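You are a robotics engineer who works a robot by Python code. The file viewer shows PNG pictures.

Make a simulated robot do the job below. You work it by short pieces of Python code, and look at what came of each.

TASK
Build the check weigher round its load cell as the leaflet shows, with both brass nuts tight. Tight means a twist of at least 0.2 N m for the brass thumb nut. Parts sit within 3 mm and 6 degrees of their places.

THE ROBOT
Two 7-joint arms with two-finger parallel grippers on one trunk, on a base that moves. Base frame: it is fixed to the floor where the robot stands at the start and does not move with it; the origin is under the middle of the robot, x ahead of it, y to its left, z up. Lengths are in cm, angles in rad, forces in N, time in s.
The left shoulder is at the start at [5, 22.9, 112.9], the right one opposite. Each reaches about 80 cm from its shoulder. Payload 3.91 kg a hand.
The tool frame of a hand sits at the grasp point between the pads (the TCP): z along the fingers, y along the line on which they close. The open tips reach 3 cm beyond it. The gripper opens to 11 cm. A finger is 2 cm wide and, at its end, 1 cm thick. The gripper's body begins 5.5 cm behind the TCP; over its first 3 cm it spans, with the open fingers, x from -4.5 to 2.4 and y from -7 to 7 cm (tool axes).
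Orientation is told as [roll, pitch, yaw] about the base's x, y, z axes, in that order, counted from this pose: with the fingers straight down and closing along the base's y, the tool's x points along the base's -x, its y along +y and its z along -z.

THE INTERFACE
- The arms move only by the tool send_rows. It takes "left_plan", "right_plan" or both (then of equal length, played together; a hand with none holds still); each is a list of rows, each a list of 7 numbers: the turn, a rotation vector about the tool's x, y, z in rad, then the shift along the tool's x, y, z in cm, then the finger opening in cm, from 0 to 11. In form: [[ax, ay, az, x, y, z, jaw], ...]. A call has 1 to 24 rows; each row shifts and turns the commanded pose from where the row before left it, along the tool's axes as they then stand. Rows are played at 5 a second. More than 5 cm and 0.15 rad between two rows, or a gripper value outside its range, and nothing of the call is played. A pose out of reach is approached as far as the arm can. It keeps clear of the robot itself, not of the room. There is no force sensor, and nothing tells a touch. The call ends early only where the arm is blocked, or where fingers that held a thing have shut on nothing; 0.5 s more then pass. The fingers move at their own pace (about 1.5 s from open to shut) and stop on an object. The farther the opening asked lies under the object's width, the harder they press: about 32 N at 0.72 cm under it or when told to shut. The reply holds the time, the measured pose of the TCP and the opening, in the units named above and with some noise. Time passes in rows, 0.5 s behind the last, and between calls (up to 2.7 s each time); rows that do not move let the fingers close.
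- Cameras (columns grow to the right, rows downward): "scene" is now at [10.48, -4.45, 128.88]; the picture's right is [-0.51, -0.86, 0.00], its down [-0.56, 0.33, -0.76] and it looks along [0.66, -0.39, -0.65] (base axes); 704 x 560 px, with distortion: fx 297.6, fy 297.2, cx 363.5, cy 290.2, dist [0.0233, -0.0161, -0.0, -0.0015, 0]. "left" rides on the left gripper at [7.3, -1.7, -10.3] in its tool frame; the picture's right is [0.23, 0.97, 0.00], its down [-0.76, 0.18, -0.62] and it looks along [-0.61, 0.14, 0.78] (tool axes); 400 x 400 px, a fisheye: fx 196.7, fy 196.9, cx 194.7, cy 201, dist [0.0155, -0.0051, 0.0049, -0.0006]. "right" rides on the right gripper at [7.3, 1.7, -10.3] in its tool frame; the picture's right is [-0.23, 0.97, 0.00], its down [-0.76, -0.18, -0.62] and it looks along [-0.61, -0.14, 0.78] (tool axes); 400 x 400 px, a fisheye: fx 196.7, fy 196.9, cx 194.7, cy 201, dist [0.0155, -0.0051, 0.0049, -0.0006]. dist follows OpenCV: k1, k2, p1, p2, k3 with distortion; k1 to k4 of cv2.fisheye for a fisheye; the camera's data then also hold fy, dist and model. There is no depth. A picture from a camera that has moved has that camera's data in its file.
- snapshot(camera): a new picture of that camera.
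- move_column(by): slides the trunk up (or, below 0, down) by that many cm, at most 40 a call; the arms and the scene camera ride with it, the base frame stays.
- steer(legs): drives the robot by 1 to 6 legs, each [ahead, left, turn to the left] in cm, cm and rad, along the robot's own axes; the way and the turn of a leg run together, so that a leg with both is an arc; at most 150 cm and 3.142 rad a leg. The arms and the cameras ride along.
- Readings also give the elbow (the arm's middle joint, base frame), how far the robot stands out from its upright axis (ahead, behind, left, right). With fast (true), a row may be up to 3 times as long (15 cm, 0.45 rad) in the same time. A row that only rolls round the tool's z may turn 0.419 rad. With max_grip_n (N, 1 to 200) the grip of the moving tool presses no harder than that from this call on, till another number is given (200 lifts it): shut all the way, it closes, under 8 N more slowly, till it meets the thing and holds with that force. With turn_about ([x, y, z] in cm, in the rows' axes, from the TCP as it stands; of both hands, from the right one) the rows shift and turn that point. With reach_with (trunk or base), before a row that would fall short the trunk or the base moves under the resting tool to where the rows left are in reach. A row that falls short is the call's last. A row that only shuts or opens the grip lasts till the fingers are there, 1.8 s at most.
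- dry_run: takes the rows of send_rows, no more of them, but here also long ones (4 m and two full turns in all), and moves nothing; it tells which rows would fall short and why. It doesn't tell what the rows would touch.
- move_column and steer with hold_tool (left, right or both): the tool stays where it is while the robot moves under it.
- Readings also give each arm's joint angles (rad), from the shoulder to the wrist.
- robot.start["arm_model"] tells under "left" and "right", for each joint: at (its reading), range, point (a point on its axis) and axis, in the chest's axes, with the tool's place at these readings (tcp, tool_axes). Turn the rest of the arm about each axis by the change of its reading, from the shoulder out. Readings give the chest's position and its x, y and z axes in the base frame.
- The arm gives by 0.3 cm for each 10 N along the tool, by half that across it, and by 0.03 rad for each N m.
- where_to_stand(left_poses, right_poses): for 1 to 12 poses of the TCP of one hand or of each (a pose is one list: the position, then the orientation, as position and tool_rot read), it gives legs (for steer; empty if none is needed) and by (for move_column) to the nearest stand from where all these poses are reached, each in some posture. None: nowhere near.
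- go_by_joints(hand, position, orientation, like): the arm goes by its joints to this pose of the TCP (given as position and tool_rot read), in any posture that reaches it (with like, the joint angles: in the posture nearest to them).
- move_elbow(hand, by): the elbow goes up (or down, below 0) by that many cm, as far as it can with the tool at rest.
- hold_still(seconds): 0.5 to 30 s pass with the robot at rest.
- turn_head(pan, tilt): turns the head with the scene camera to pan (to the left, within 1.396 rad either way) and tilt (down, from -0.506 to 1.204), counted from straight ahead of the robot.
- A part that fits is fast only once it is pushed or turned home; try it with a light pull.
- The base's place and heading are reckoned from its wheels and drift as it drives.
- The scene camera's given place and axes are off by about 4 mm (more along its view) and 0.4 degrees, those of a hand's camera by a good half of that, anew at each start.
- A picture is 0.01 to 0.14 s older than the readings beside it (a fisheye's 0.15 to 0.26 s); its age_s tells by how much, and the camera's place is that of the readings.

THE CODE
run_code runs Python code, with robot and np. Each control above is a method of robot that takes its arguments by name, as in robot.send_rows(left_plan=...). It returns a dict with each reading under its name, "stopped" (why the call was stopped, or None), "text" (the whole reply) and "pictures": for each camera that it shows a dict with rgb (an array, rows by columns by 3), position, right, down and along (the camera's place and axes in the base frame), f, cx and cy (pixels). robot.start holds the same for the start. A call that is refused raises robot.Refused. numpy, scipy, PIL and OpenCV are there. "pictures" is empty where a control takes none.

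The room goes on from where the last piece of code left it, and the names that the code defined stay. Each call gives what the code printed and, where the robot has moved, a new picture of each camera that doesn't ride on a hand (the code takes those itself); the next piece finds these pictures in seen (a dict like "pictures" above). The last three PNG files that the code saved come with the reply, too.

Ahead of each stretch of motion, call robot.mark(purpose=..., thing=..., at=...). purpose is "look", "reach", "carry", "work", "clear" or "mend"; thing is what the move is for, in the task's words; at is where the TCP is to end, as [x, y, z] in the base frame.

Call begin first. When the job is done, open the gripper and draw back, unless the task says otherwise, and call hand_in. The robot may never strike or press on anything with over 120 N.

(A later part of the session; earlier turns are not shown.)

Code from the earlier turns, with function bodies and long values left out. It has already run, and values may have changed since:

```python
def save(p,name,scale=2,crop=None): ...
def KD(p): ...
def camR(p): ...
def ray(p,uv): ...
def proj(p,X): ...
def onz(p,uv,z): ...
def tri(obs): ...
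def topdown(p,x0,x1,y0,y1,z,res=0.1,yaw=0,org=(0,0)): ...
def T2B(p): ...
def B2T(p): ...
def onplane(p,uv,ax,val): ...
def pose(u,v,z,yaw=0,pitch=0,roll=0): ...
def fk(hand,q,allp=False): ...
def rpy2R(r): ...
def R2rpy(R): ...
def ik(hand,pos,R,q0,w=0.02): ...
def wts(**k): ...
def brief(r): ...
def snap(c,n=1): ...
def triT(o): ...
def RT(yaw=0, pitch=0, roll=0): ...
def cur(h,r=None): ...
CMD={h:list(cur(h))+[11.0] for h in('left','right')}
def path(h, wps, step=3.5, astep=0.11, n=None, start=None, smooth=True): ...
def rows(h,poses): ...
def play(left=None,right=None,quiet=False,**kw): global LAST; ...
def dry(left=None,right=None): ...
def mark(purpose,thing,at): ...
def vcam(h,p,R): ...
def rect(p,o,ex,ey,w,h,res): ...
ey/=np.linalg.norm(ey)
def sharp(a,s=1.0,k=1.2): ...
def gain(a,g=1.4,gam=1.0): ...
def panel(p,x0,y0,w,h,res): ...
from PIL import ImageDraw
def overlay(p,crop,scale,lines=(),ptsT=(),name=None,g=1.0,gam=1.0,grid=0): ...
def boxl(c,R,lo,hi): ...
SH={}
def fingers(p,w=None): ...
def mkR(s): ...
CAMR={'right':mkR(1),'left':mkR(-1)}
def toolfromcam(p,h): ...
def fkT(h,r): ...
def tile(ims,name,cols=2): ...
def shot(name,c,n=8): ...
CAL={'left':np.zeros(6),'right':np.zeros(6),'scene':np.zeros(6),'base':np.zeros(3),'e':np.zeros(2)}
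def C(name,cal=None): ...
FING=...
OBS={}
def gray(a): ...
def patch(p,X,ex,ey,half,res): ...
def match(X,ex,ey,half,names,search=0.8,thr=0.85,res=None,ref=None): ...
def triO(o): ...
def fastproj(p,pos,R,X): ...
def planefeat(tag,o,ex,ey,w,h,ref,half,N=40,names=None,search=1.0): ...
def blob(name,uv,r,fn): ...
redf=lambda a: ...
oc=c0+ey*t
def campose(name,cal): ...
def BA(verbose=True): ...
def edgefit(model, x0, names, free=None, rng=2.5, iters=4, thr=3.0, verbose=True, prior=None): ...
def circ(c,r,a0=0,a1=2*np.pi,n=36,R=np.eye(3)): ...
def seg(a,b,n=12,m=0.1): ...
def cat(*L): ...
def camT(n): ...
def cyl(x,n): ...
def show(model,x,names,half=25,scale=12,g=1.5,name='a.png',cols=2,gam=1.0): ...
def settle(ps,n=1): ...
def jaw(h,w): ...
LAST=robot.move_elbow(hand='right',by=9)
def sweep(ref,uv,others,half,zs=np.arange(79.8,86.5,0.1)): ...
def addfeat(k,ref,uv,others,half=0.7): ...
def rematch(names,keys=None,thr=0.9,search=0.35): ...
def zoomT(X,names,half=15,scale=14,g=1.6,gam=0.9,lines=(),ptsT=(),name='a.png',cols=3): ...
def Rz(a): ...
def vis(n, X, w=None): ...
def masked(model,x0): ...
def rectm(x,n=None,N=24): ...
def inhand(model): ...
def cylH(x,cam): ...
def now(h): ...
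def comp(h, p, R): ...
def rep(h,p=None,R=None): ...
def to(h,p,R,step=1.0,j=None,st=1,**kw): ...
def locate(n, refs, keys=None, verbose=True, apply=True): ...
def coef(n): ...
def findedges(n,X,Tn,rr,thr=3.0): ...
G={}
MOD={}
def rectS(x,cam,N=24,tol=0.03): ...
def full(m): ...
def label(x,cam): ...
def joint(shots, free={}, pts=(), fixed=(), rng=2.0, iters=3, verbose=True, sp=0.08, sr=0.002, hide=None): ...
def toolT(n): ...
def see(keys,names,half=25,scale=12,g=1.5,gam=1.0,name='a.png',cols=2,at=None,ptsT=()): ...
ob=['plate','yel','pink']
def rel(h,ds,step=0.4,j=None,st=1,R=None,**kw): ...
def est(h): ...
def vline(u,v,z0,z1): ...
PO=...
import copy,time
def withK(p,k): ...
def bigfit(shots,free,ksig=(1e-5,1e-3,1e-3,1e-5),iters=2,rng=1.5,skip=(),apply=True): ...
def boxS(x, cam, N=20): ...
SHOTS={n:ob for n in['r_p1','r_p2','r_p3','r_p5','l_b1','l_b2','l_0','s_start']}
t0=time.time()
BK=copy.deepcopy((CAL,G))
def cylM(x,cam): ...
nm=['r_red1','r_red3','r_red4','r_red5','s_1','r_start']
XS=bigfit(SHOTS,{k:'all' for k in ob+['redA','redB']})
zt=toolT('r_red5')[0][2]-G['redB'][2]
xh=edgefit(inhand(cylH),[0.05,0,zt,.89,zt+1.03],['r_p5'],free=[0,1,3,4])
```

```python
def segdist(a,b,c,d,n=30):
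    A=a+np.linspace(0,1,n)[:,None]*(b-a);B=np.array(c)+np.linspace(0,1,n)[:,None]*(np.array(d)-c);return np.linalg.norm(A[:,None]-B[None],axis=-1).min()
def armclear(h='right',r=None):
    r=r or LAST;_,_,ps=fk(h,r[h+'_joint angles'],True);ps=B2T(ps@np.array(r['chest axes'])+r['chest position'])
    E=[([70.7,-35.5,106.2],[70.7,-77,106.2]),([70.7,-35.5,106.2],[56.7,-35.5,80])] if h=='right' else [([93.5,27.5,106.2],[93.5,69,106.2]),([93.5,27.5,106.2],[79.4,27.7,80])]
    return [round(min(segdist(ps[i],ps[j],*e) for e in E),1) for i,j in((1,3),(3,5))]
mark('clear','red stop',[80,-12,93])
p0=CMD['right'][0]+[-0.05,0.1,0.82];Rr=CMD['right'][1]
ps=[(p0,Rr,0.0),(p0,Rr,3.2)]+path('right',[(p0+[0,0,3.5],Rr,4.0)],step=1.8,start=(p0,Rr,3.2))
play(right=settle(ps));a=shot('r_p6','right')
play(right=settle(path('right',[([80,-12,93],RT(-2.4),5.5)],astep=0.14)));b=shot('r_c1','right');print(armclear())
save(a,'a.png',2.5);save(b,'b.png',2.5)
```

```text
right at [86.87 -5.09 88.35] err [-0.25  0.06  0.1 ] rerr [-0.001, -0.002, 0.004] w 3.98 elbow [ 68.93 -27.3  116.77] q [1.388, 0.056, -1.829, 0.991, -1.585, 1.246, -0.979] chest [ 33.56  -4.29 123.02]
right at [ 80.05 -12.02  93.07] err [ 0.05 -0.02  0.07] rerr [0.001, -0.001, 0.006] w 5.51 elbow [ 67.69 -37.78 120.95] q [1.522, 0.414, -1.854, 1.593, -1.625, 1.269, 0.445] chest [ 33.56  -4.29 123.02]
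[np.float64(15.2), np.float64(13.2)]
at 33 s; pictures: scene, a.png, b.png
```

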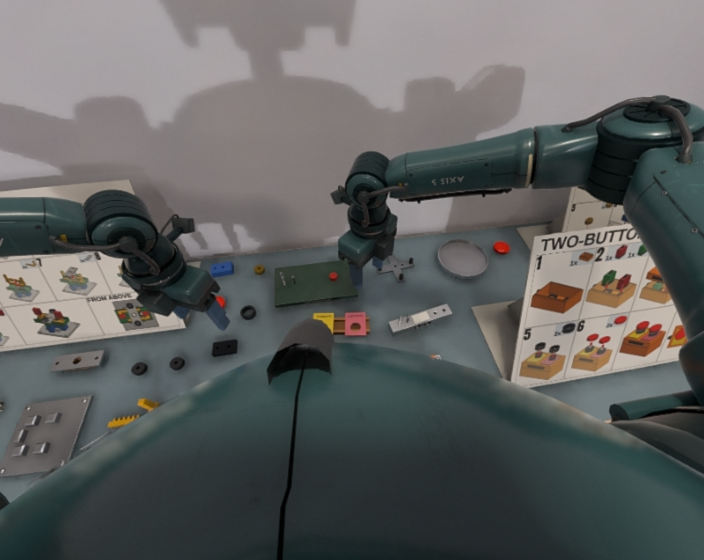

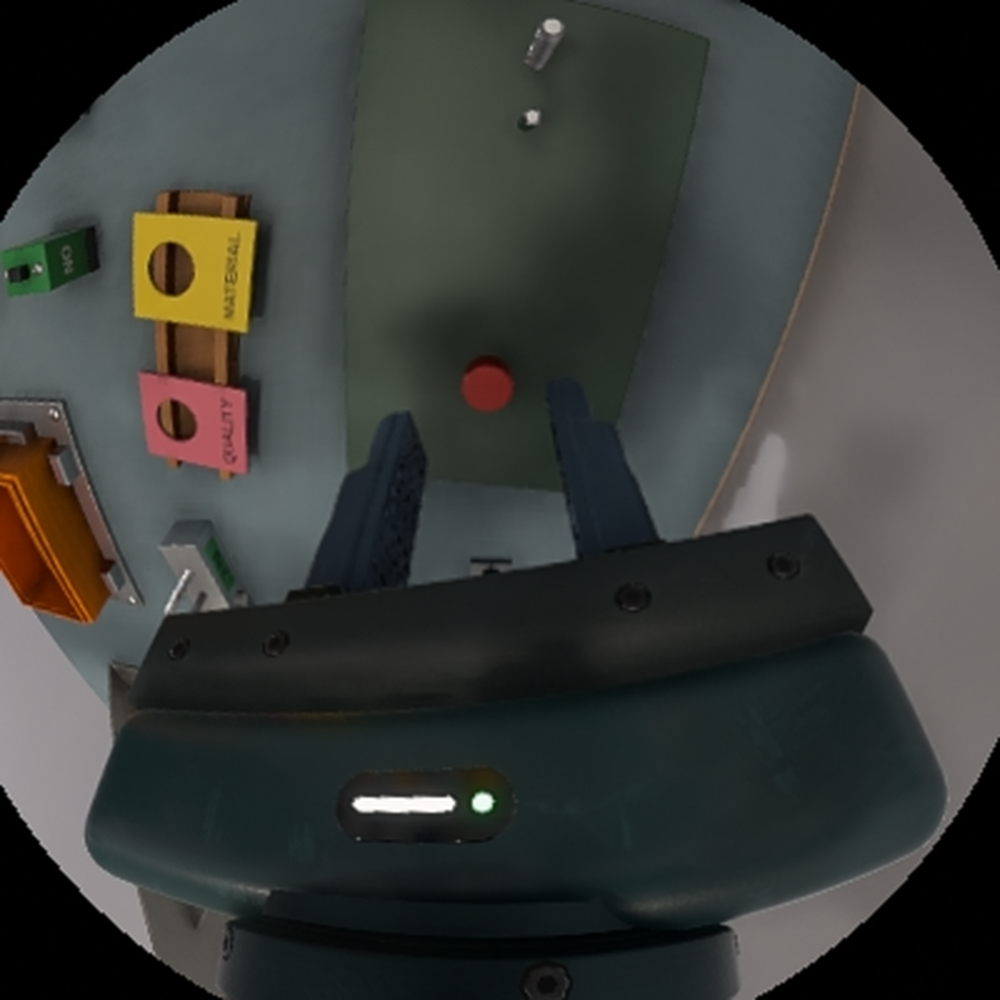

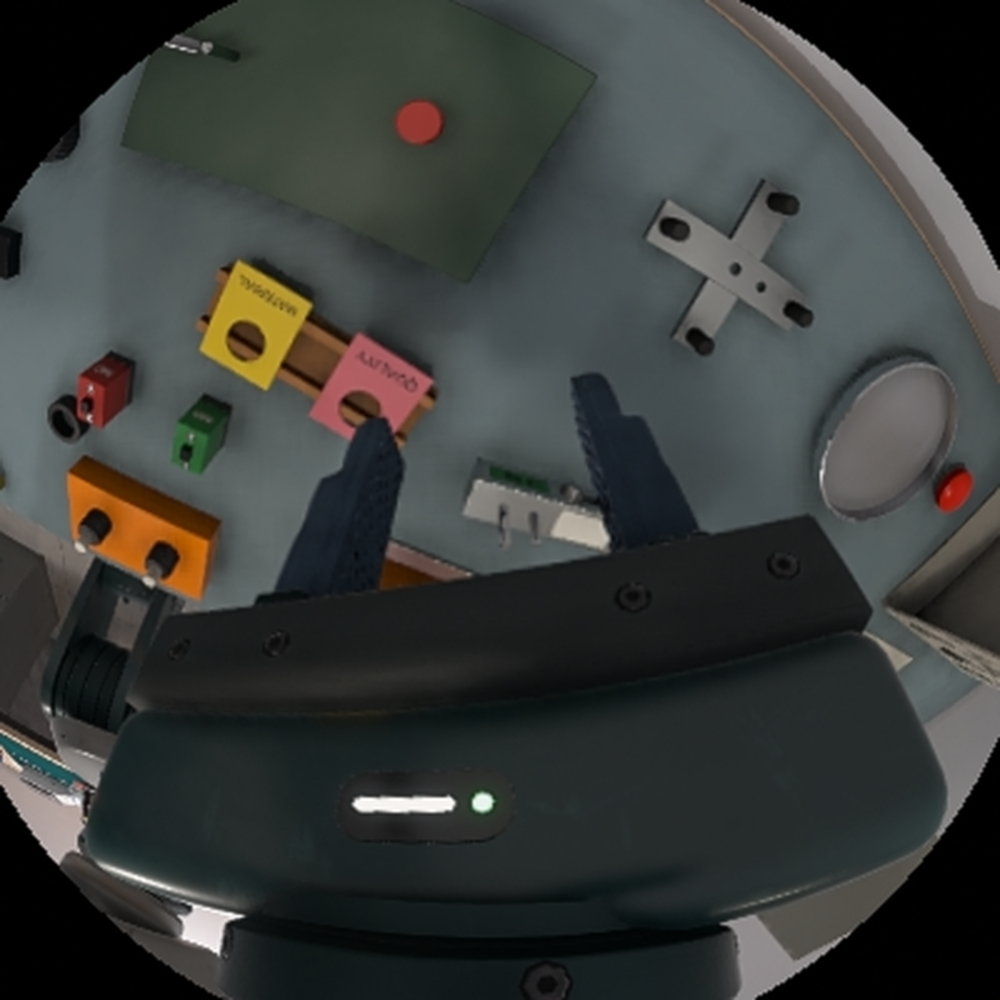

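```python
s=shot('s_7','scene')
MOD['stop']=cylM;G['stop']=[87.08,-5.15,82.35,.89,1.0]
def blockM(x,cam,N=10):
    # u,v,ztop,yaw,hu,hv,height, hole1 v, r, hole2 v, r
    X,T,m=boxS(x,cam,N);c=[circ(Rz(x[3])@[0,x[i],0]+x[:3],x[i+1],n=12) for i in(7,9)]
    return np.vstack([X]+[q[0] for q in c]),np.vstack([T]+[q[1] for q in c]),np.r_[m,np.ones(24,bool)]
c=C('l_b2');cs=B2T(onz(c,np.array([(420,320),(505,300),(515,348),(433,365),(443,340),(484,331)])/2.5-.3,81.1));print(cs)
MOD['black']=blockM;G['black']=[*cs[:4].mean(0),0.0,1.3,2.2,1.1,1.3,.3,-0.9,.35]
joint({'r_p6':ob+['stop'],'r_c1':ob+['stop'],'s_7':['plate','pink','stop']},{'stop':[0,1,2,3]})
joint({'l_b1':['black'],'l_b2':['black'],'s_7':['black']},{'black':[0,1,2,3,4,5,7,8,9,10]},fixed=['l_b1','l_b2','s_7'])
SHOTS.update({'r_p6':ob+['stop'],'r_c1':ob+['stop'],'s_7':['plate','pink','stop','black'],'l_b1':ob+['black'],'l_b2':ob+['black']})
FREE={k:'all' for k in ob+['redA','redB']};FREE['stop']=[0,1,2,3];FREE['black']=[0,1,2,3,4,5,7,8,9,10]
XS=bigfit(SHOTS,FREE);print({k:XS[k] for k in list(PO)})
see(['black'],['l_b1','l_b2'],28,12,g=2.5,gam=.8);see(['stop'],['r_p6','r_c1','s_7'],16,14,name='b.png',cols=3)
```

```text
[[74.36 20.75 81.1 ]
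 [74.46 16.38 81.1 ]
 [71.82 16.37 81.1 ]
 [71.79 20.74 81.1 ]
 [73.03 19.89 81.1 ]
 [73.05 17.74 81.1 ]]
{'r_p6/plate': (49, 0.28), 'r_p6/yel': (60, 0.1), 'r_p6/pink': (60, 0.1), 'r_p6/stop': (34, 0.2), 'r_c1/plate': (44, 0.48), 'r_c1/yel': (60, 0.1), 'r_c1/pink': (43, 0.1), 'r_c1/stop': (34, 0.54), 's_7/plate': (86, 0.19), 's_7/pink': (55, 0.13), 's_7/stop': (34, 0.15)}
stop [87.089, -5.154, 82.473, 0.876, 1.0]
{'r_p6': [-0.06, -0.02, -0.0], 'r_c1': [-0.07, -0.01, 0.1], 's_7': [0.0, -0.03, 0.01]}
{'l_b1/black': (33, 0.09), 'l_b2/black': (62, 0.14), 's_7/black': (62, 0.15)}
black [73.034, 18.646, 81.014, 0.021, 1.364, 2.236, 1.1, 1.266, 0.28, -0.92, 0.307]
{}
cost 670.3206741272298 43.49622027776256
left [0.2586, -0.3361, -0.4514, 0.0015, 0.0042, -0.0007] sd [0.033, 0.036, 0.065, 0.002, 0.001, 0.001]
right [0.1501, 0.0422, 0.132, 0.0022, 0.0003, -0.0013] sd [0.025, 0.027, 0.059, 0.001, 0.001, 0.001]
scene [0.2142, 0.1958, -1.0475, -0.0052, 0.0019, -0.0016] sd [0.104, 0.113, 0.076, 0.002, 0.002, 0.001]
e [0.0688, -0.0313] sd [0.021, 0.015]
Kleft [0.0, -0.0, -0.0, 0.0] sd [0.0, 0.001, 0.001, 0.0]
Kright [-0.0, 0.0, 0.0, -0.0] sd [0.0, 0.001, 0.001, 0.0]
Kscene [0.0, -0.0, -0.0, -0.0] sd [0.0, 0.001, 0.001, 0.0]
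left offset in tool [ 0.59  0.13 -0.14]
right offset in tool [-0.15  0.12  0.08]
plate [87.103, -0.773, 81.239, 0.008, 5.475, 9.474, 1.116] sd [0.03, 0.03, 0.07, 0.0, 0.01, 0.01, 0.03]
yel [75.161, -1.704, 81.139, -0.13, 2.758, 2.204, -0.857, 1.117] sd [0.03, 0.03, 0.07, 0.0, 0.01, 0.0, 0.01, 0.0]
pink [74.257, -8.63, 81.159, -0.131, 2.757, 2.202, -0.874, 1.113] sd [0.03, 0.03, 0.07, 0.0, 0.01, 0.01, 0.01, 0.01]
redA [50.539, -50.158, 80.862, 0.883, 0.969] sd [0.04, 0.06, 0.1, 0.01, 0.04]
redB [52.454, -57.382, 80.919, 0.887, 1.031] sd [0.04, 0.1, 0.14, 0.01, 0.03]
stop [87.103, -5.145, 82.457, 0.877, 1.0] sd [0.03, 0.03, 0.07, 0.01]
black [73.009, 20.384, 81.035, 0.012, 1.367, 0.502, 1.1, -0.467, 0.281, -2.653, 0.316] sd [0.05, 0.8, 0.09, 0.01, 0.01, 0.8, 0.8, 0.01, 0.8, 0.01]
{'pinb': array([87.04,  4.04, 81.43]), 'pint': array([87.04,  4.05, 83.77]), 'cFL': array([81.54,  8.61, 81.18]), 'peg': array([87.09, -5.12, 81.99])}
at 33 s; pictures: a.png, b.png
```

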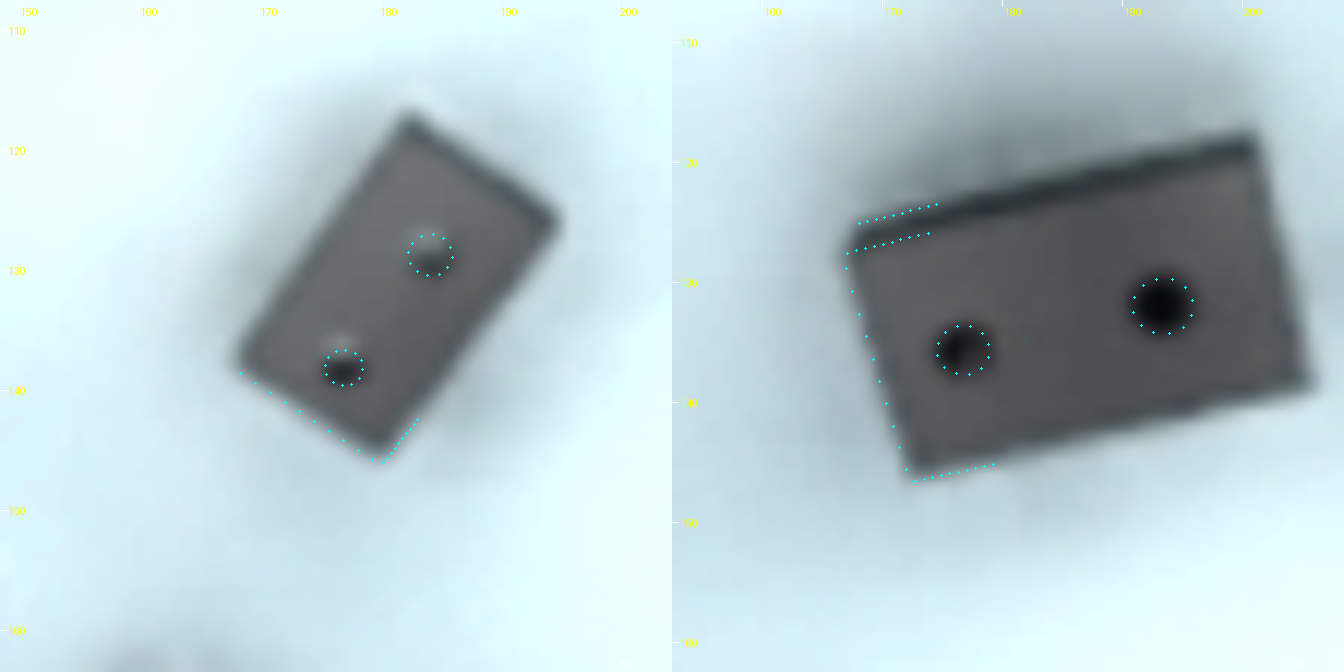

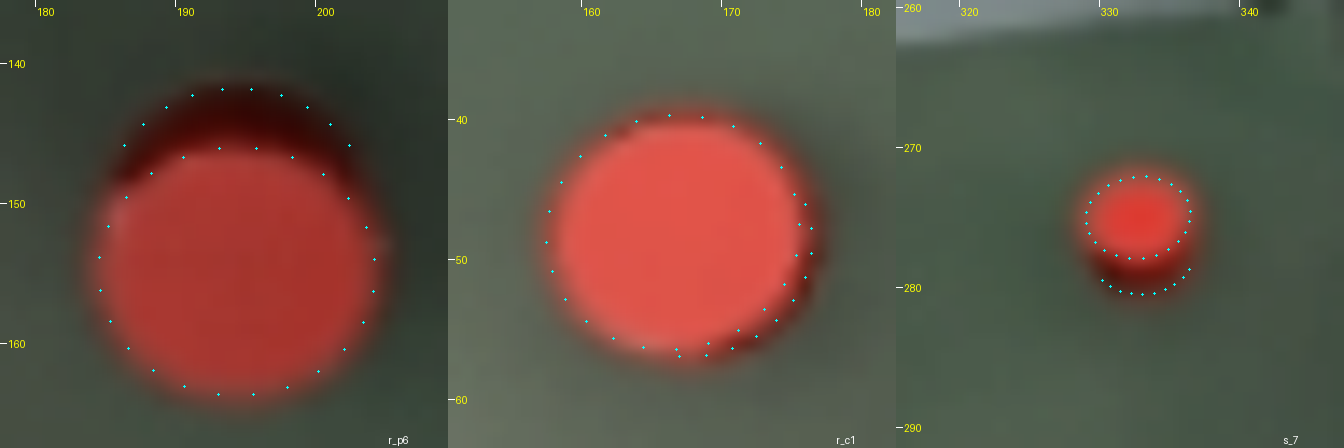

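```python
G['black']=np.array([73.02,18.65,81.03,0.015,1.365,2.236,1.05,1.266,0.28,-0.92,0.31])
mark('reach','black spacer',[73.02,18.65,83.4])
Pp,R=toolT('l_b2');print(Pp,CMD['left'][0])
play(left=settle(path('left',[([73.05,18.68,85.8],RT(np.pi+0.015),6.9)],step=2.5)))
a=shot('l_b3','left')
joint({'l_b3':ob+['black']})
Pp,R=toolT('l_b3');print(Pp,R2rpy(R).tolist());est('left')
see(['black'],['l_b3'],60,8,g=2,gam=.8);save(a,'b.png',2)
```

```text
[73.16 17.97 94.78] [73.2 18.  95. ]
left at [73.18 18.71 85.82] err [0.13 0.03 0.02] rerr [-0.005, 0.005, -0.004] w 6.91 elbow [ 60.66  40.36 121.01] q [1.541, 0.841, -2.155, 1.885, -1.799, 1.002, 1.131] chest [ 33.49  -4.3  122.79]
{'l_b3/plate': (21, 0.2), 'l_b3/yel': (60, 0.15), 'l_b3/pink': (60, 0.1), 'l_b3/black': (74, 0.2)}
{'l_b3': [-0.13, -0.05, -0.13]}
[73.09 18.65 85.56] [0.006811056775576585, -0.002266247507535457, -3.133446579605944]
left cam [73.22 18.68 85.69] tcp [73.18 18.71 85.82] fk [73.13 18.67 85.58] cmd [73.05 18.68 85.8 ] mean-cmd [ 0.13  0.01 -0.1 ] rerr [-0.005, 0.0029, -0.0027] w 6.91
at 34 s; pictures: scene, a.png, b.png
```

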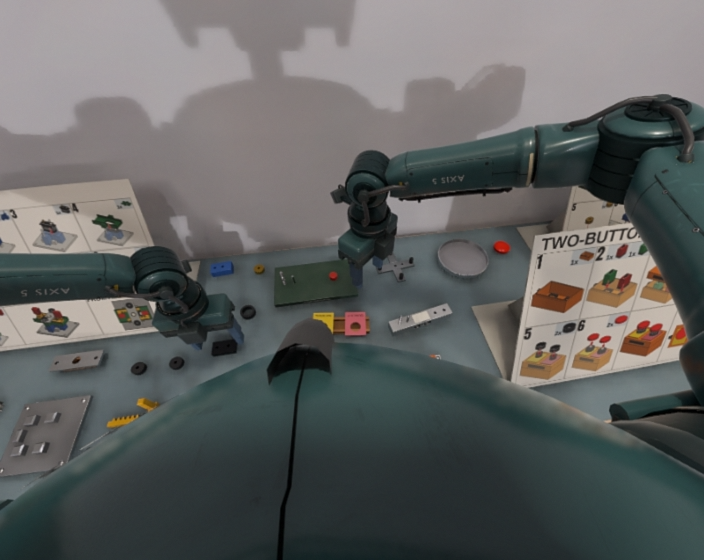

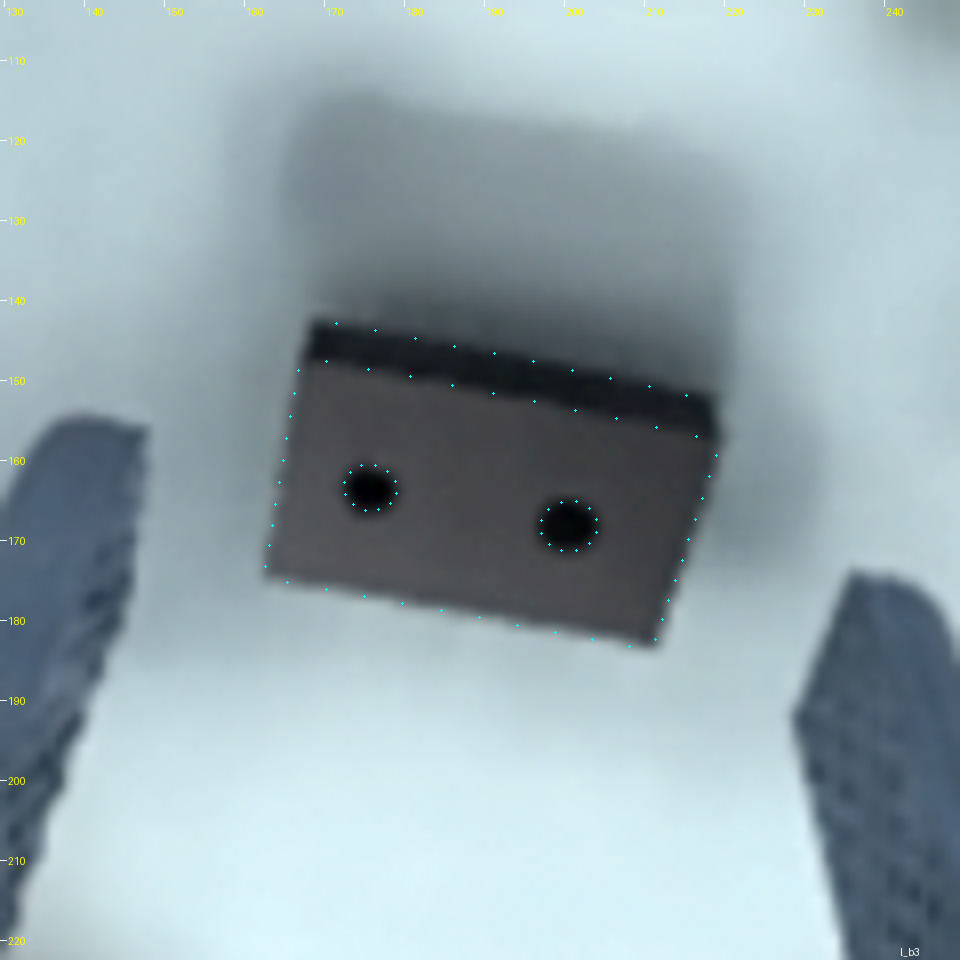

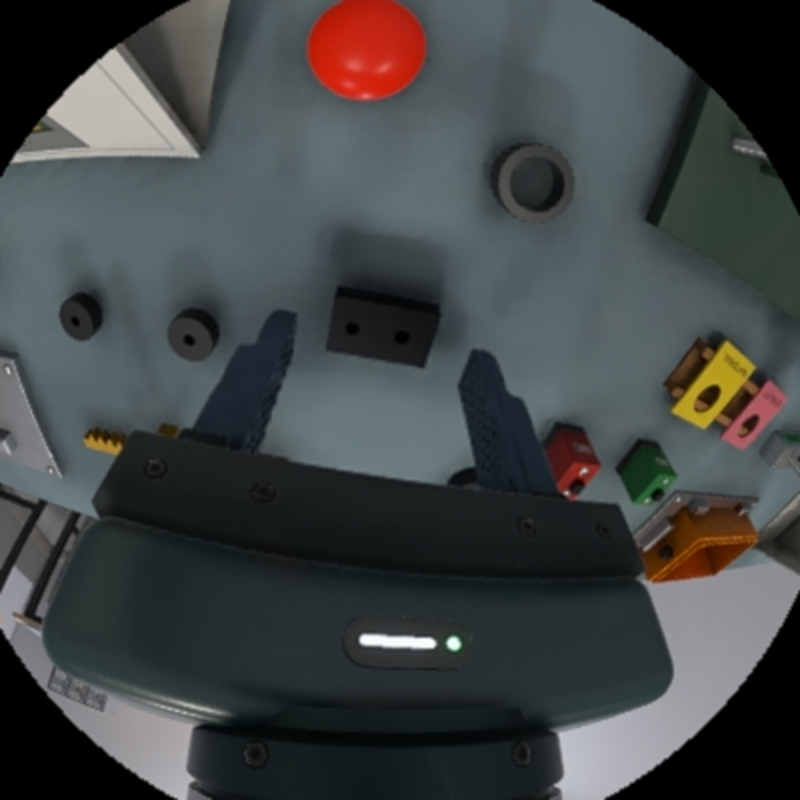

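```python
FING+=[('l_b3',1,-1,(148,156)),('l_b3',-1,-1,(145,178.5)),('l_b3',1,1,(236,173.6)),('l_b3',-1,1,(228.3,192))]
def Rfix(h,n,R): return CMD[h][1]@toolT(n)[1].T@R
g=CMD['left'][0]+[-0.08,0,-2.2];Rg=Rfix('left','l_b3',RT(np.pi+0.015))
play(left=path('left',[(g,Rg,5.8)],step=1.1)+[(g,Rg,0.0)])
a=shot('l_b4','left');est('left')
G['black2']=G['black'].copy();MOD['black2']=blockM
joint({'l_b4':ob+['black2']},{'black2':[0,1,3]})
Pp,R=toolT('l_b4');print(Pp,R2rpy(R).tolist())
see(['black2'],['l_b4'],50,8,g=2,gam=.8)
pl=path('left',[(g+[0.3,-0.3,5],RT(2.95)),([78,12,92.5],RT(1.9)),([85.5,6,92.5],RT(0.35))],astep=0.145);print(len(pl));dry(left=pl)
```

```text
left at [72.96 18.68 83.47] err [-0.01  0.   -0.13] rerr [-0.005, 0.004, 0.0] w 4.51 elbow [ 61.03  40.12 119.82] q [1.489, 0.815, -2.161, 1.845, -1.838, 0.972, 1.157] chest [ 33.5   -4.29 122.79]
left cam [73.15 18.75 83.41] tcp [72.96 18.68 83.47] fk [73.02 18.68 83.42] cmd [72.97 18.68 83.6 ] mean-cmd [ 0.07  0.03 -0.17] rerr [-0.0027, 0.0034, 0.0014] w 4.51
{'l_b4/plate': (17, 0.12), 'l_b4/yel': (60, 0.1), 'l_b4/pink': (51, 0.11), 'l_b4/black2': (54, 0.22)}
black2 [73.078, 18.748, 81.03, 0.033, 1.365, 2.236, 1.05, 1.266, 0.28, -0.92, 0.31]
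{'l_b4': [-0.03, -0.04, -0.01]}
[73.11 18.7  83.41] [-0.00220941288771348, -0.0016965391700785037, -3.1189777343395066]
20
every row is in reach
at 36 s; pictures: scene, a.png
```

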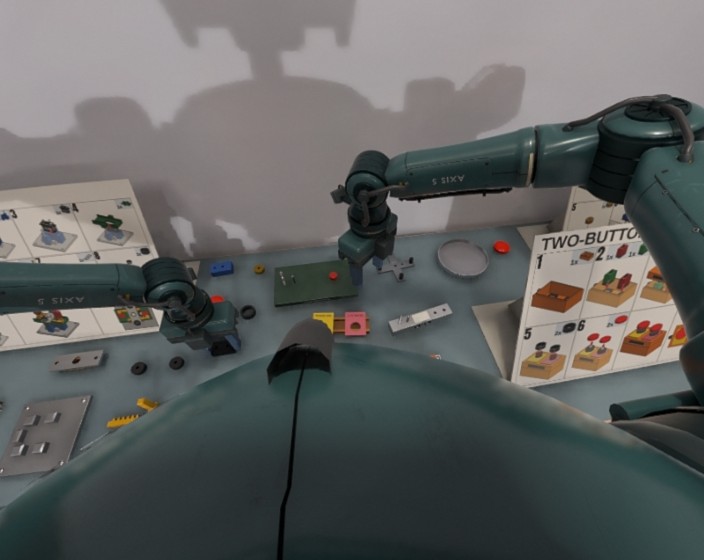

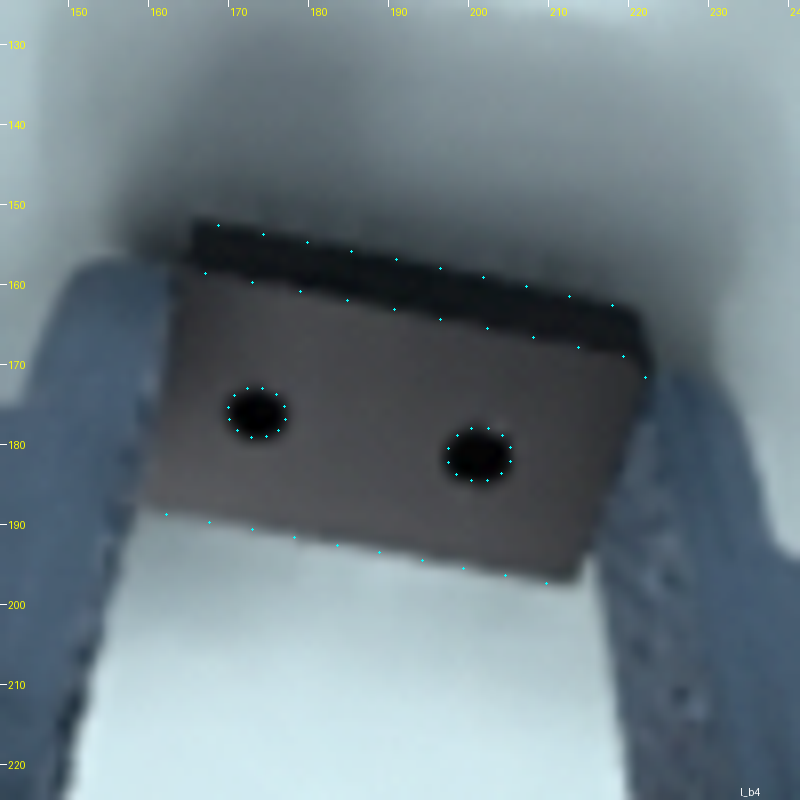

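```python
pr=path('right',[([75,-21,94],RT(-3.6),5.5)],n=12)
t=robot.dry_run(right_plan=rows('right',settle(pr,8)),left_plan=rows('left',pl))['text'];print(t)
if 'every row' in t:
    mark('carry','black spacer',[87.05,5.3,84.8])
    play(left=settle(pl),right=pr);print(armclear(),armclear('left'))
    a=shot('l_s1','left');b=shot('r_c2','right');save(a,'a.png',2.5);save(b,'b.png',2.5)
```

```text
every row is in reach
left at [85.64  5.92 92.48] err [ 0.14 -0.08 -0.02] rerr [0.0, 0.0, -0.003] w 4.51 elbow [ 68.58  28.22 122.32] q [1.58, 0.372, -1.958, 1.363, -1.478, 1.196, -1.819] chest [ 33.53  -4.22 122.84]
right at [ 74.93 -20.97  93.85] err [-0.07  0.03 -0.15] rerr [0.001, -0.005, 0.001] w 5.51 elbow [ 62.48 -47.01 122.09] q [1.562, 0.742, -1.883, 1.922, -1.693, 1.274, 1.651] chest [ 33.53  -4.22 122.84]
[np.float64(17.8), np.float64(11.3)] [np.float64(30.0), np.float64(21.6)]
at 41 s; pictures: scene, a.png, b.png
```

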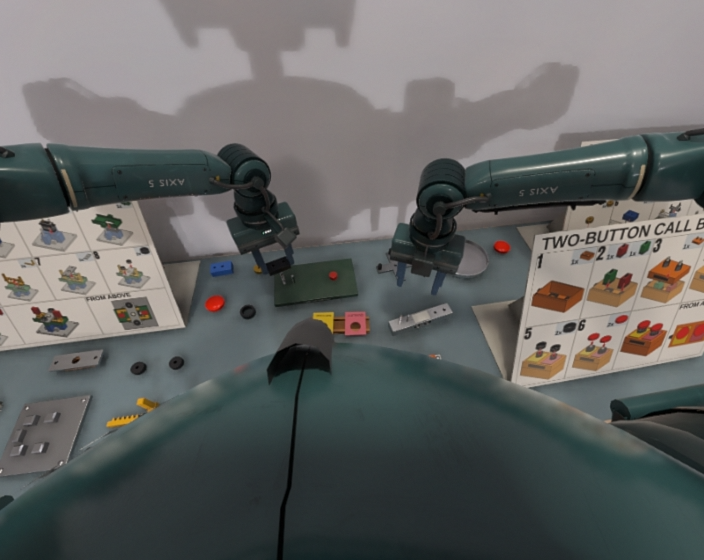

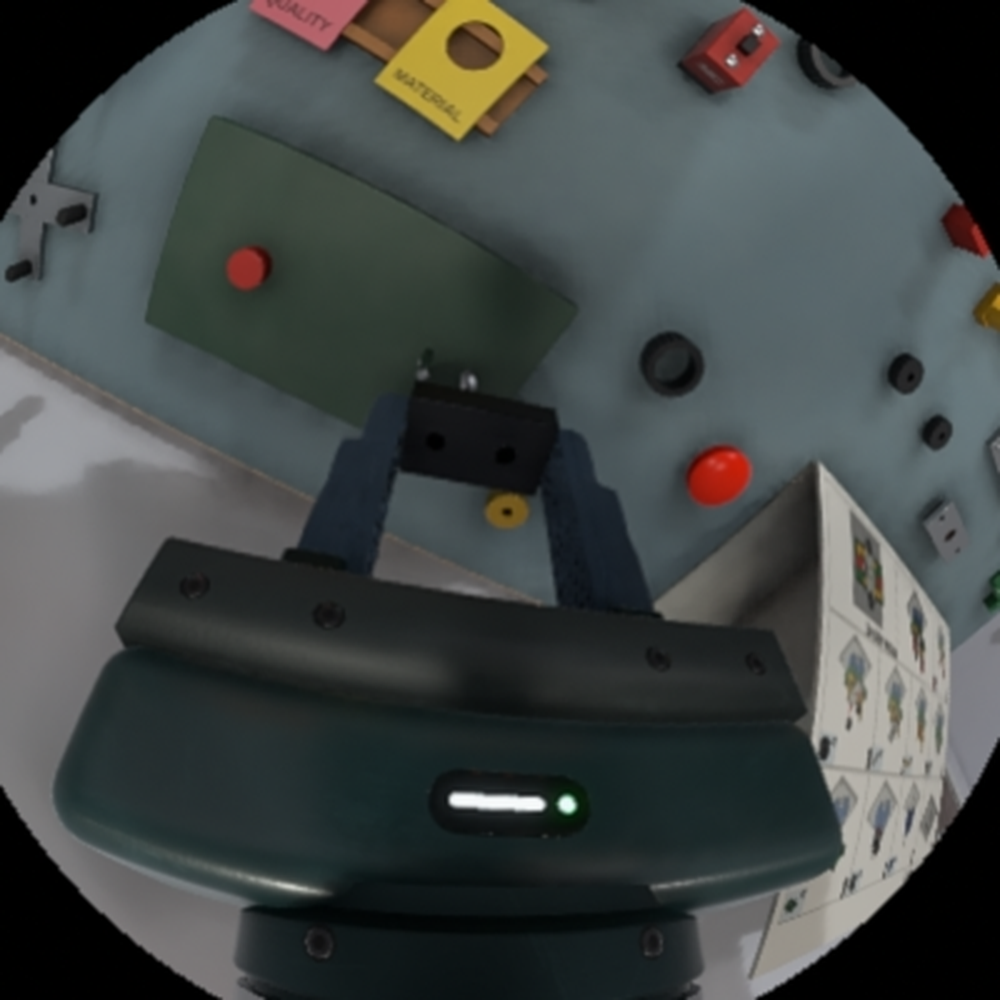

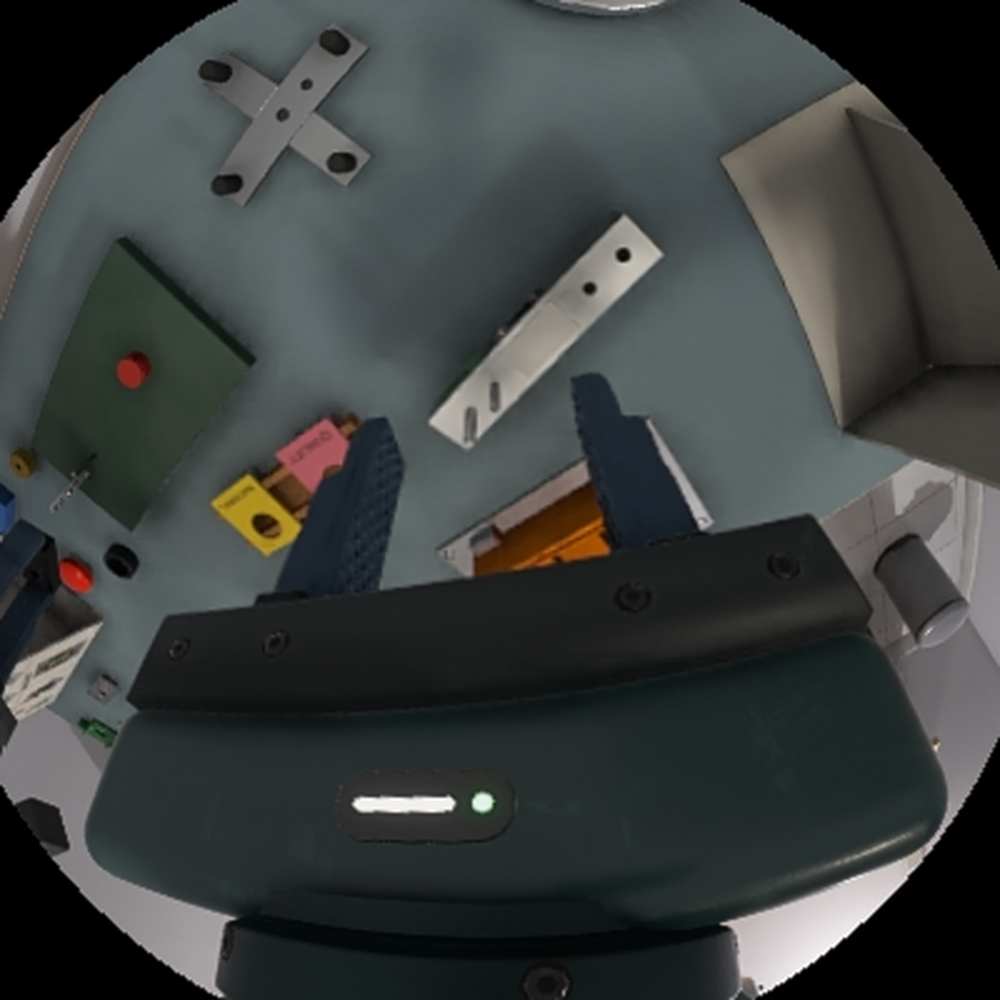

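```python
import inspect
joint({'l_s1':ob+['stop'],'r_c2':ob+['stop']},hide=lambda n,k,X:np.zeros(len(X),bool) if n!='l_s1' else (np.abs(proj(C(n),T2B(X))-[190,175])<[35,26]).all(1))
ims=[]
for n,X in[('r_p2',[87,6.2,85.3]),('r_p6',[87,6.2,85.3]),('r_p6',[87,4,83]),('l_b1',[87,6.2,85.3]),('r_c2',[87,6.2,84]),('l_s1',[87,5,82.5]),('r_c1',[87,4,83]),('s_7',[87,5.2,83.5]),('s_start',[87,5.2,83.5])]:
    c=C(n);u,v=proj(c,T2B(X)).round().astype(int);im=overlay(c,(u-16,v-14,u+16,v+14),15,ptsT=[[87.02,6.25,85.5],[87.02,6.25,81.4],[87.04,4.05,83.8],[87.04,4.05,81.4]],g=1.4,gam=.85,grid=5);ImageDraw.Draw(im).text((400,400),n);ims.append(im)
tile(ims,'a.png',3)
```

```text
{'l_s1/plate': (40, 0.1), 'l_s1/yel': (53, 0.09), 'l_s1/pink': (11, 0.1), 'l_s1/stop': (34, 0.2), 'r_c2/plate': (80, 0.11), 'r_c2/yel': (41, 0.11), 'r_c2/pink': (16, 0.11), 'r_c2/stop': (33, 0.2)}
{'l_s1': [-0.04, 0.01, 0.03], 'r_c2': [-0.0, -0.12, -0.05]}
at 41 s; pictures: a.png
```

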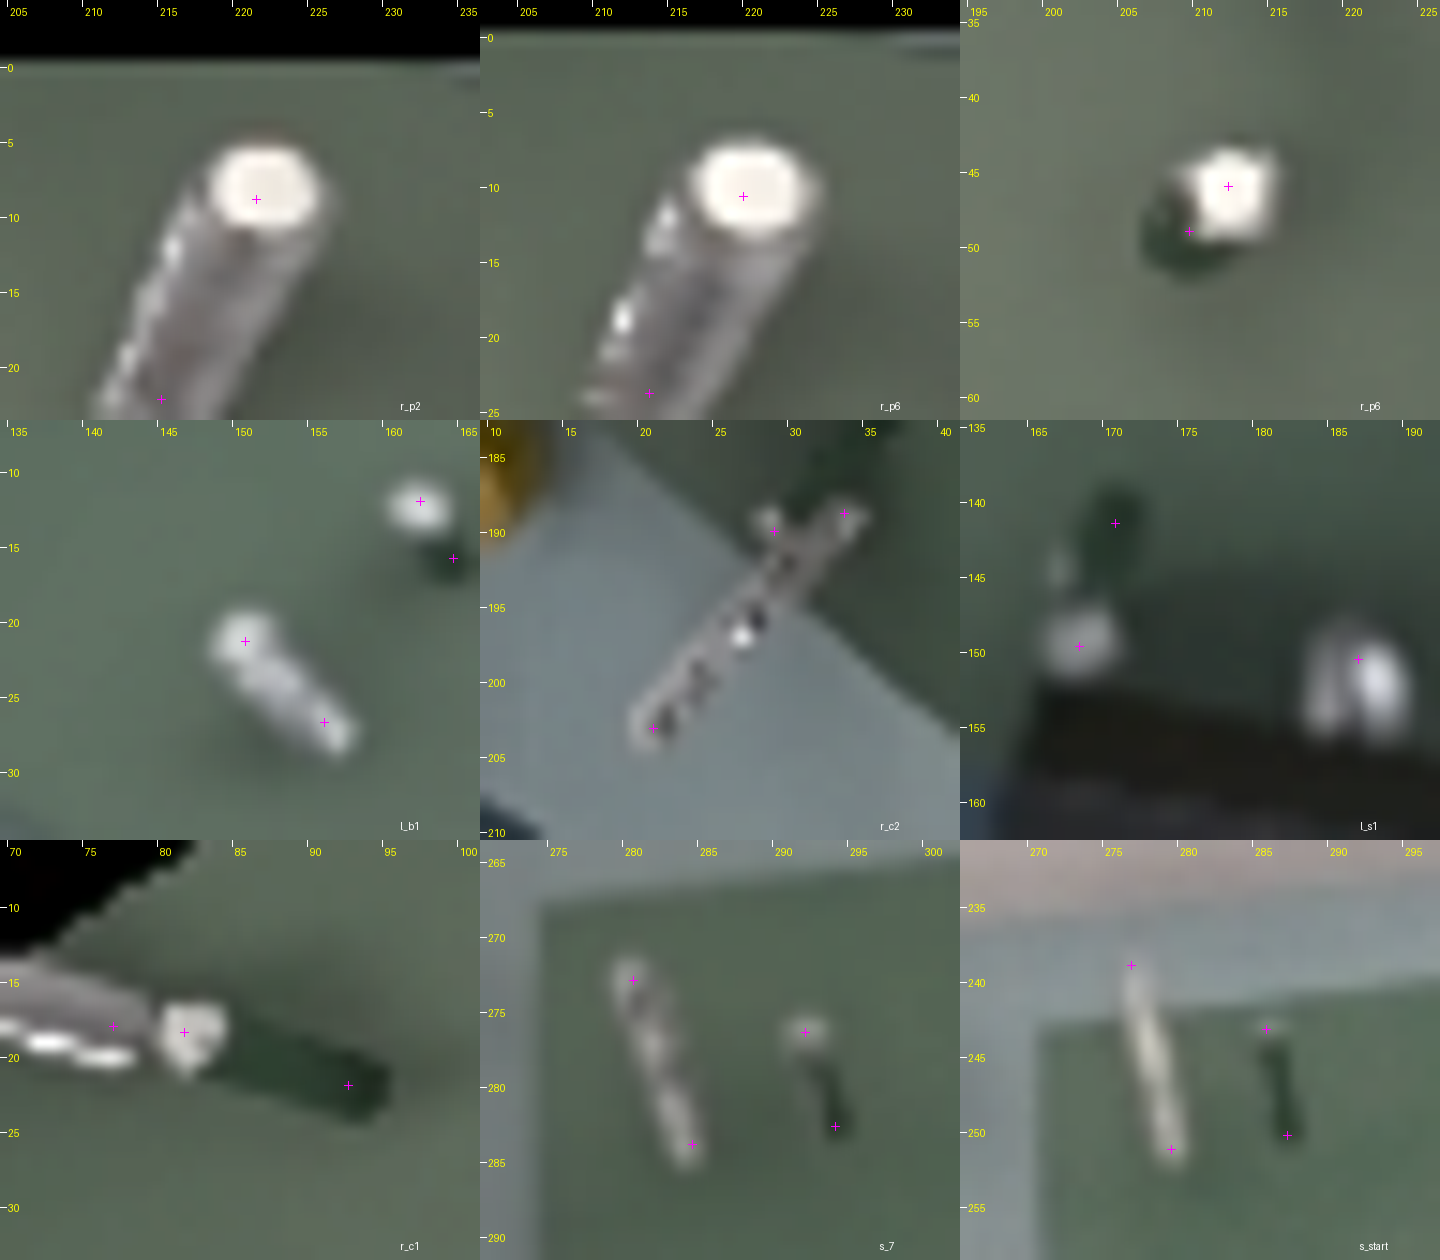

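```python
OBS['studt']={'r_p2':(222.1,8.0),'r_p6':(220.4,10.0),'l_b1':(150.7,21.2),'r_c2':(20.6,203.4),'s_7':(280.4,272.4),'s_start':(276.8,238.6)}
OBS['pint'].update({'r_p6':(212.5,46.2),'l_s1':(168.5,149.3),'r_c1':(82.2,18.2),'s_7':(292.2,276.3)})
OBS['pinb'].update({'r_p6':(209.5,49.2),'l_s1':(170.8,141.2),'r_c1':(93.2,21.9)})
HIDE={}
_vis=vis
def vis(n,X,w=None):
    ok=_vis(n,X)
    return ok
SHOTS.update({'l_s1':['yel','pink','stop'],'r_c2':ob+['stop'],'l_b3':ob+['black'],'l_b4':ob})
FREE['black']=[0,1,2,3,4]
XS=bigfit(SHOTS,FREE);print({k:XS[k] for k in list(PO)+['studt']})
def heldhide(n,box,key):
    return lambda m,k,X:np.zeros(len(X),bool) if (m!=n or k==key) else (np.abs(proj(C(m),T2B(X))-box[:2])<box[2:]).all(1)
def grabbed(key,n):
    Pp,R=toolT(n);x=G[key];return (x[:3]-Pp)@R,x[3]-R2rpy(R)[2]
def putin(key,n,H):
    Pp,R=toolT(n);G[key]=np.array(G[key],float);G[key][:3]=Pp+R@H[0];G[key][3]=H[1]+R2rpy(R)[2]
G['black2'][2]=G['black'][2];joint({'l_b4':['black2']},{'black2':[0,1,3]},fixed=['l_b4']);HB=grabbed('black2','l_b4');print(HB)
putin('black2','l_s1',HB);joint({'l_s1':['black2']},{'black2':[0,1,3]},fixed=['l_s1']);print(grabbed('black2','l_s1'))
Pp,R=toolT('l_s1');e=CMD['left'][0]-Pp;print(e)
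play(left=settle(path('left',[(np.array([86.99,5.38,89.8])+e,Rfix('left','l_s1',RT(0.0)))],step=1.2)))
a=shot('l_s2','left');est('left')
joint({'l_s2':ob+['stop']},hide=heldhide('l_s2',[190,175,35,26],'black2'))
putin('black2','l_s2',HB);joint({'l_s2':['black2']},{'black2':[0,1,3]},fixed=['l_s2'])
def holes(key): x=G[key];return [x[:3]+Rz(x[3])@[0,x[i],0] for i in(7,9)]
Pp,R=toolT('l_s2');print(Pp,R2rpy(R).tolist(),holes('black2'))
see(['black2','plate'],['l_s2'],45,10,g=2,gam=.8,at=[87,5,85],ptsT=[[87.02,6.25,81.4],[87.04,4.05,81.4]])
```

```text
cost 767.4116992288957 57.747249741702475
left [0.2825, -0.3312, -0.4499, 0.0013, 0.0033, 0.0003] sd [0.025, 0.028, 0.052, 0.001, 0.001, 0.001]
right [0.1549, 0.0475, 0.1166, 0.0029, 0.0001, -0.0007] sd [0.022, 0.025, 0.047, 0.001, 0.001, 0.001]
scene [0.1526, 0.1249, -1.0426, -0.0059, 0.0025, -0.0005] sd [0.097, 0.107, 0.069, 0.002, 0.002, 0.001]
e [0.0717, -0.0324] sd [0.017, 0.013]
Kleft [0.0, 0.0, -0.0, 0.0] sd [0.0, 0.001, 0.001, 0.0]
Kright [-0.0, 0.0, 0.0, -0.0] sd [0.0, 0.001, 0.001, 0.0]
Kscene [0.0, -0.0, -0.0, -0.0] sd [0.0, 0.001, 0.001, 0.0]
left offset in tool [ 0.59  0.15 -0.15]
right offset in tool [-0.14  0.13  0.06]
plate [87.115, -0.744, 81.271, 0.008, 5.471, 9.465, 1.08] sd [0.03, 0.03, 0.05, 0.0, 0.01, 0.01, 0.01]
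yel [75.179, -1.672, 81.168, -0.13, 2.757, 2.205, -0.858, 1.113] sd [0.02, 0.02, 0.05, 0.0, 0.0, 0.0, 0.01, 0.0]
pink [74.275, -8.593, 81.184, -0.131, 2.753, 2.203, -0.871, 1.109] sd [0.02, 0.03, 0.05, 0.0, 0.01, 0.01, 0.01, 0.0]
redA [50.539, -50.123, 80.873, 0.884, 0.968] sd [0.04, 0.06, 0.09, 0.01, 0.04]
redB [52.456, -57.367, 80.897, 0.889, 1.034] sd [0.04, 0.09, 0.13, 0.01, 0.03]
stop [87.122, -5.13, 82.466, 0.886, 1.0] sd [0.03, 0.03, 0.05, 0.0]
black [73.085, 18.653, 81.154, 0.023, 1.364, 2.236, 1.05, 1.266, 0.28, -0.92, 0.31] sd [0.03, 0.03, 0.06, 0.0, 0.01]
{'pinb': array([87.06,  4.05, 81.42]), 'pint': array([87.06,  4.07, 83.79]), 'cFL': array([81.55,  8.63, 81.23]), 'peg': array([87.1 , -5.1 , 82.02]), 'studt': array([87.05,  6.29, 85.64])}
{'l_b4/black2': (55, 0.21)}
black2 [73.156, 18.783, 81.154, 0.033, 1.365, 2.236, 1.05, 1.266, 0.28, -0.92, 0.31]
{}
(array([ 0.02, -0.04,  2.3 ]), np.float64(3.151306280278438))
{'l_s1/black2': (55, 0.2)}
black2 [85.571, 5.926, 90.078, 3.483, 1.365, 2.236, 1.05, 1.266, 0.28, -0.92, 0.31]
{}
(array([ 0.02, -0.02,  2.3 ]), np.float64(3.1360857822539145))
[-0.08  0.05  0.12]
left at [86.97  5.45 89.84] err [ 0.06  0.03 -0.08] rerr [-0.004, 0.0, -0.003] w 4.51 elbow [ 68.59  26.27 120.24] q [1.51, 0.318, -1.948, 1.239, -1.494, 1.176, -2.222] chest [ 33.53  -4.23 122.84]
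left cam [86.97  5.59 89.77] tcp [86.97  5.45 89.84] fk [86.98  5.58 89.93] cmd [86.91  5.43 89.92] mean-cmd [ 0.07  0.11 -0.07] rerr [-0.0023, 0.0023, -0.0032] w 4.51
{'l_s2/plate': (32, 0.24), 'l_s2/yel': (13, 0.22), 'l_s2/stop': (32, 0.11)}
{'l_s2': [0.07, -0.04, 0.07]}
{'l_s2/black2': (55, 0.22)}
black2 [87.024, 5.506, 87.539, 3.163, 1.365, 2.236, 1.05, 1.266, 0.28, -0.92, 0.31]
{}
[87.04  5.55 89.84] [-0.012157655070728439, -0.0004184985100355032, 0.015402844332046363] [array([87.05,  4.24, 87.54]), array([87.  ,  6.43, 87.54])]
at 42 s; pictures: scene, a.png
```

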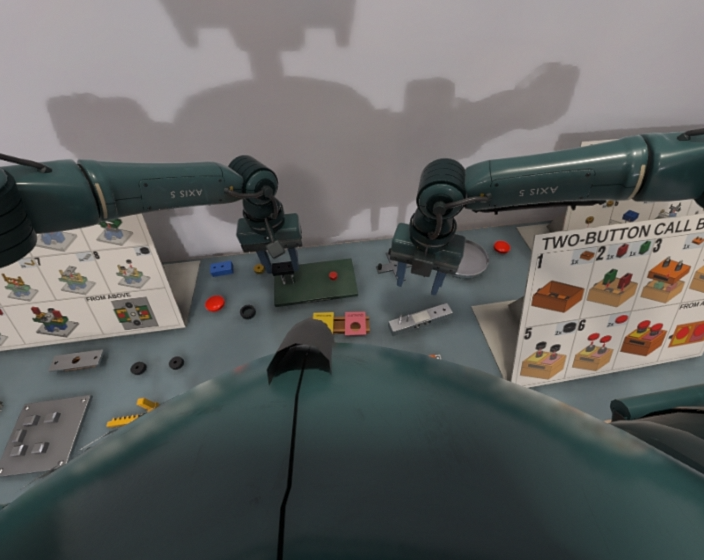

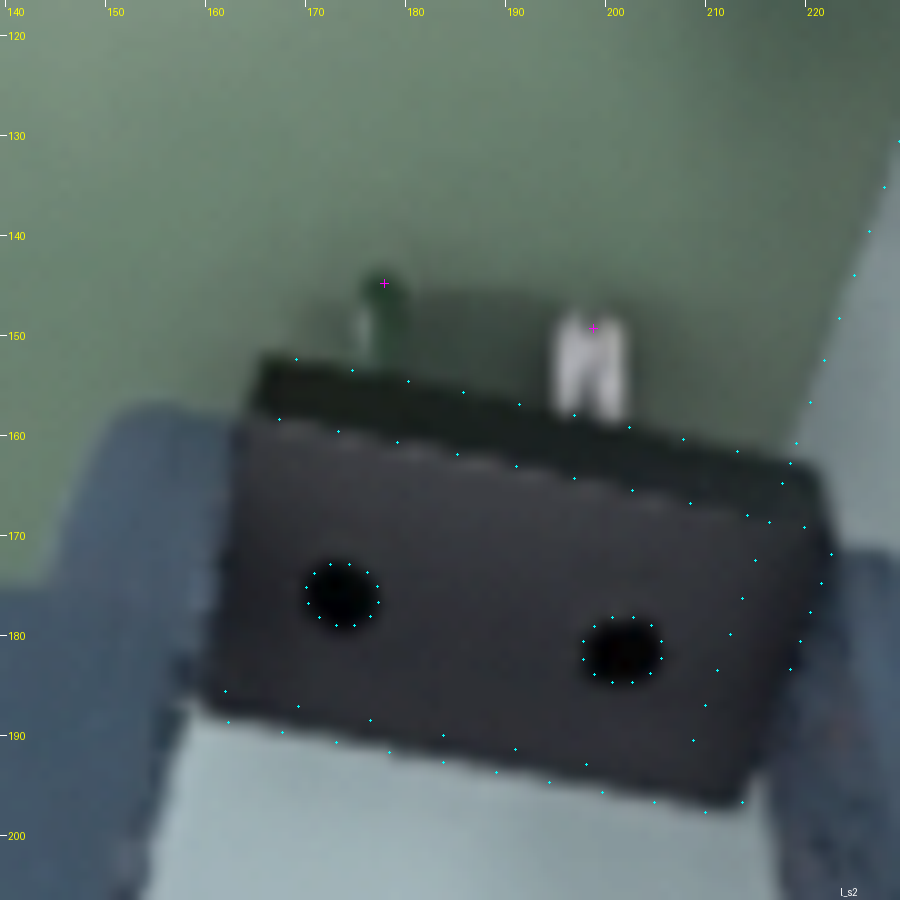

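```python
print(R2rpy(CMD['left'][1]).tolist(),R2rpy(SH['l_s2']['tool'][1]).tolist(),np.round(CAL['@l_s2'],4).tolist(),np.round(CAL['@l_s1'],4).tolist())
see(ob+['stop'],['l_s2'],199,3.2,g=1.5,at=[90,7.5,87])
```

```text
[0.000789038628335287, -0.0005042182495111902, 0.003356285796153027] [-0.0014826038154977825, 0.0017628903084530023, 0.00019353397062243536] [-0.0599, 0.0891, -0.0143, 0.0002, 0.0009, -0.0187] [0.0014, 0.0246, -0.0306, 0.0002, 0.0007, -0.0001]
at 42 s; pictures: a.png
```

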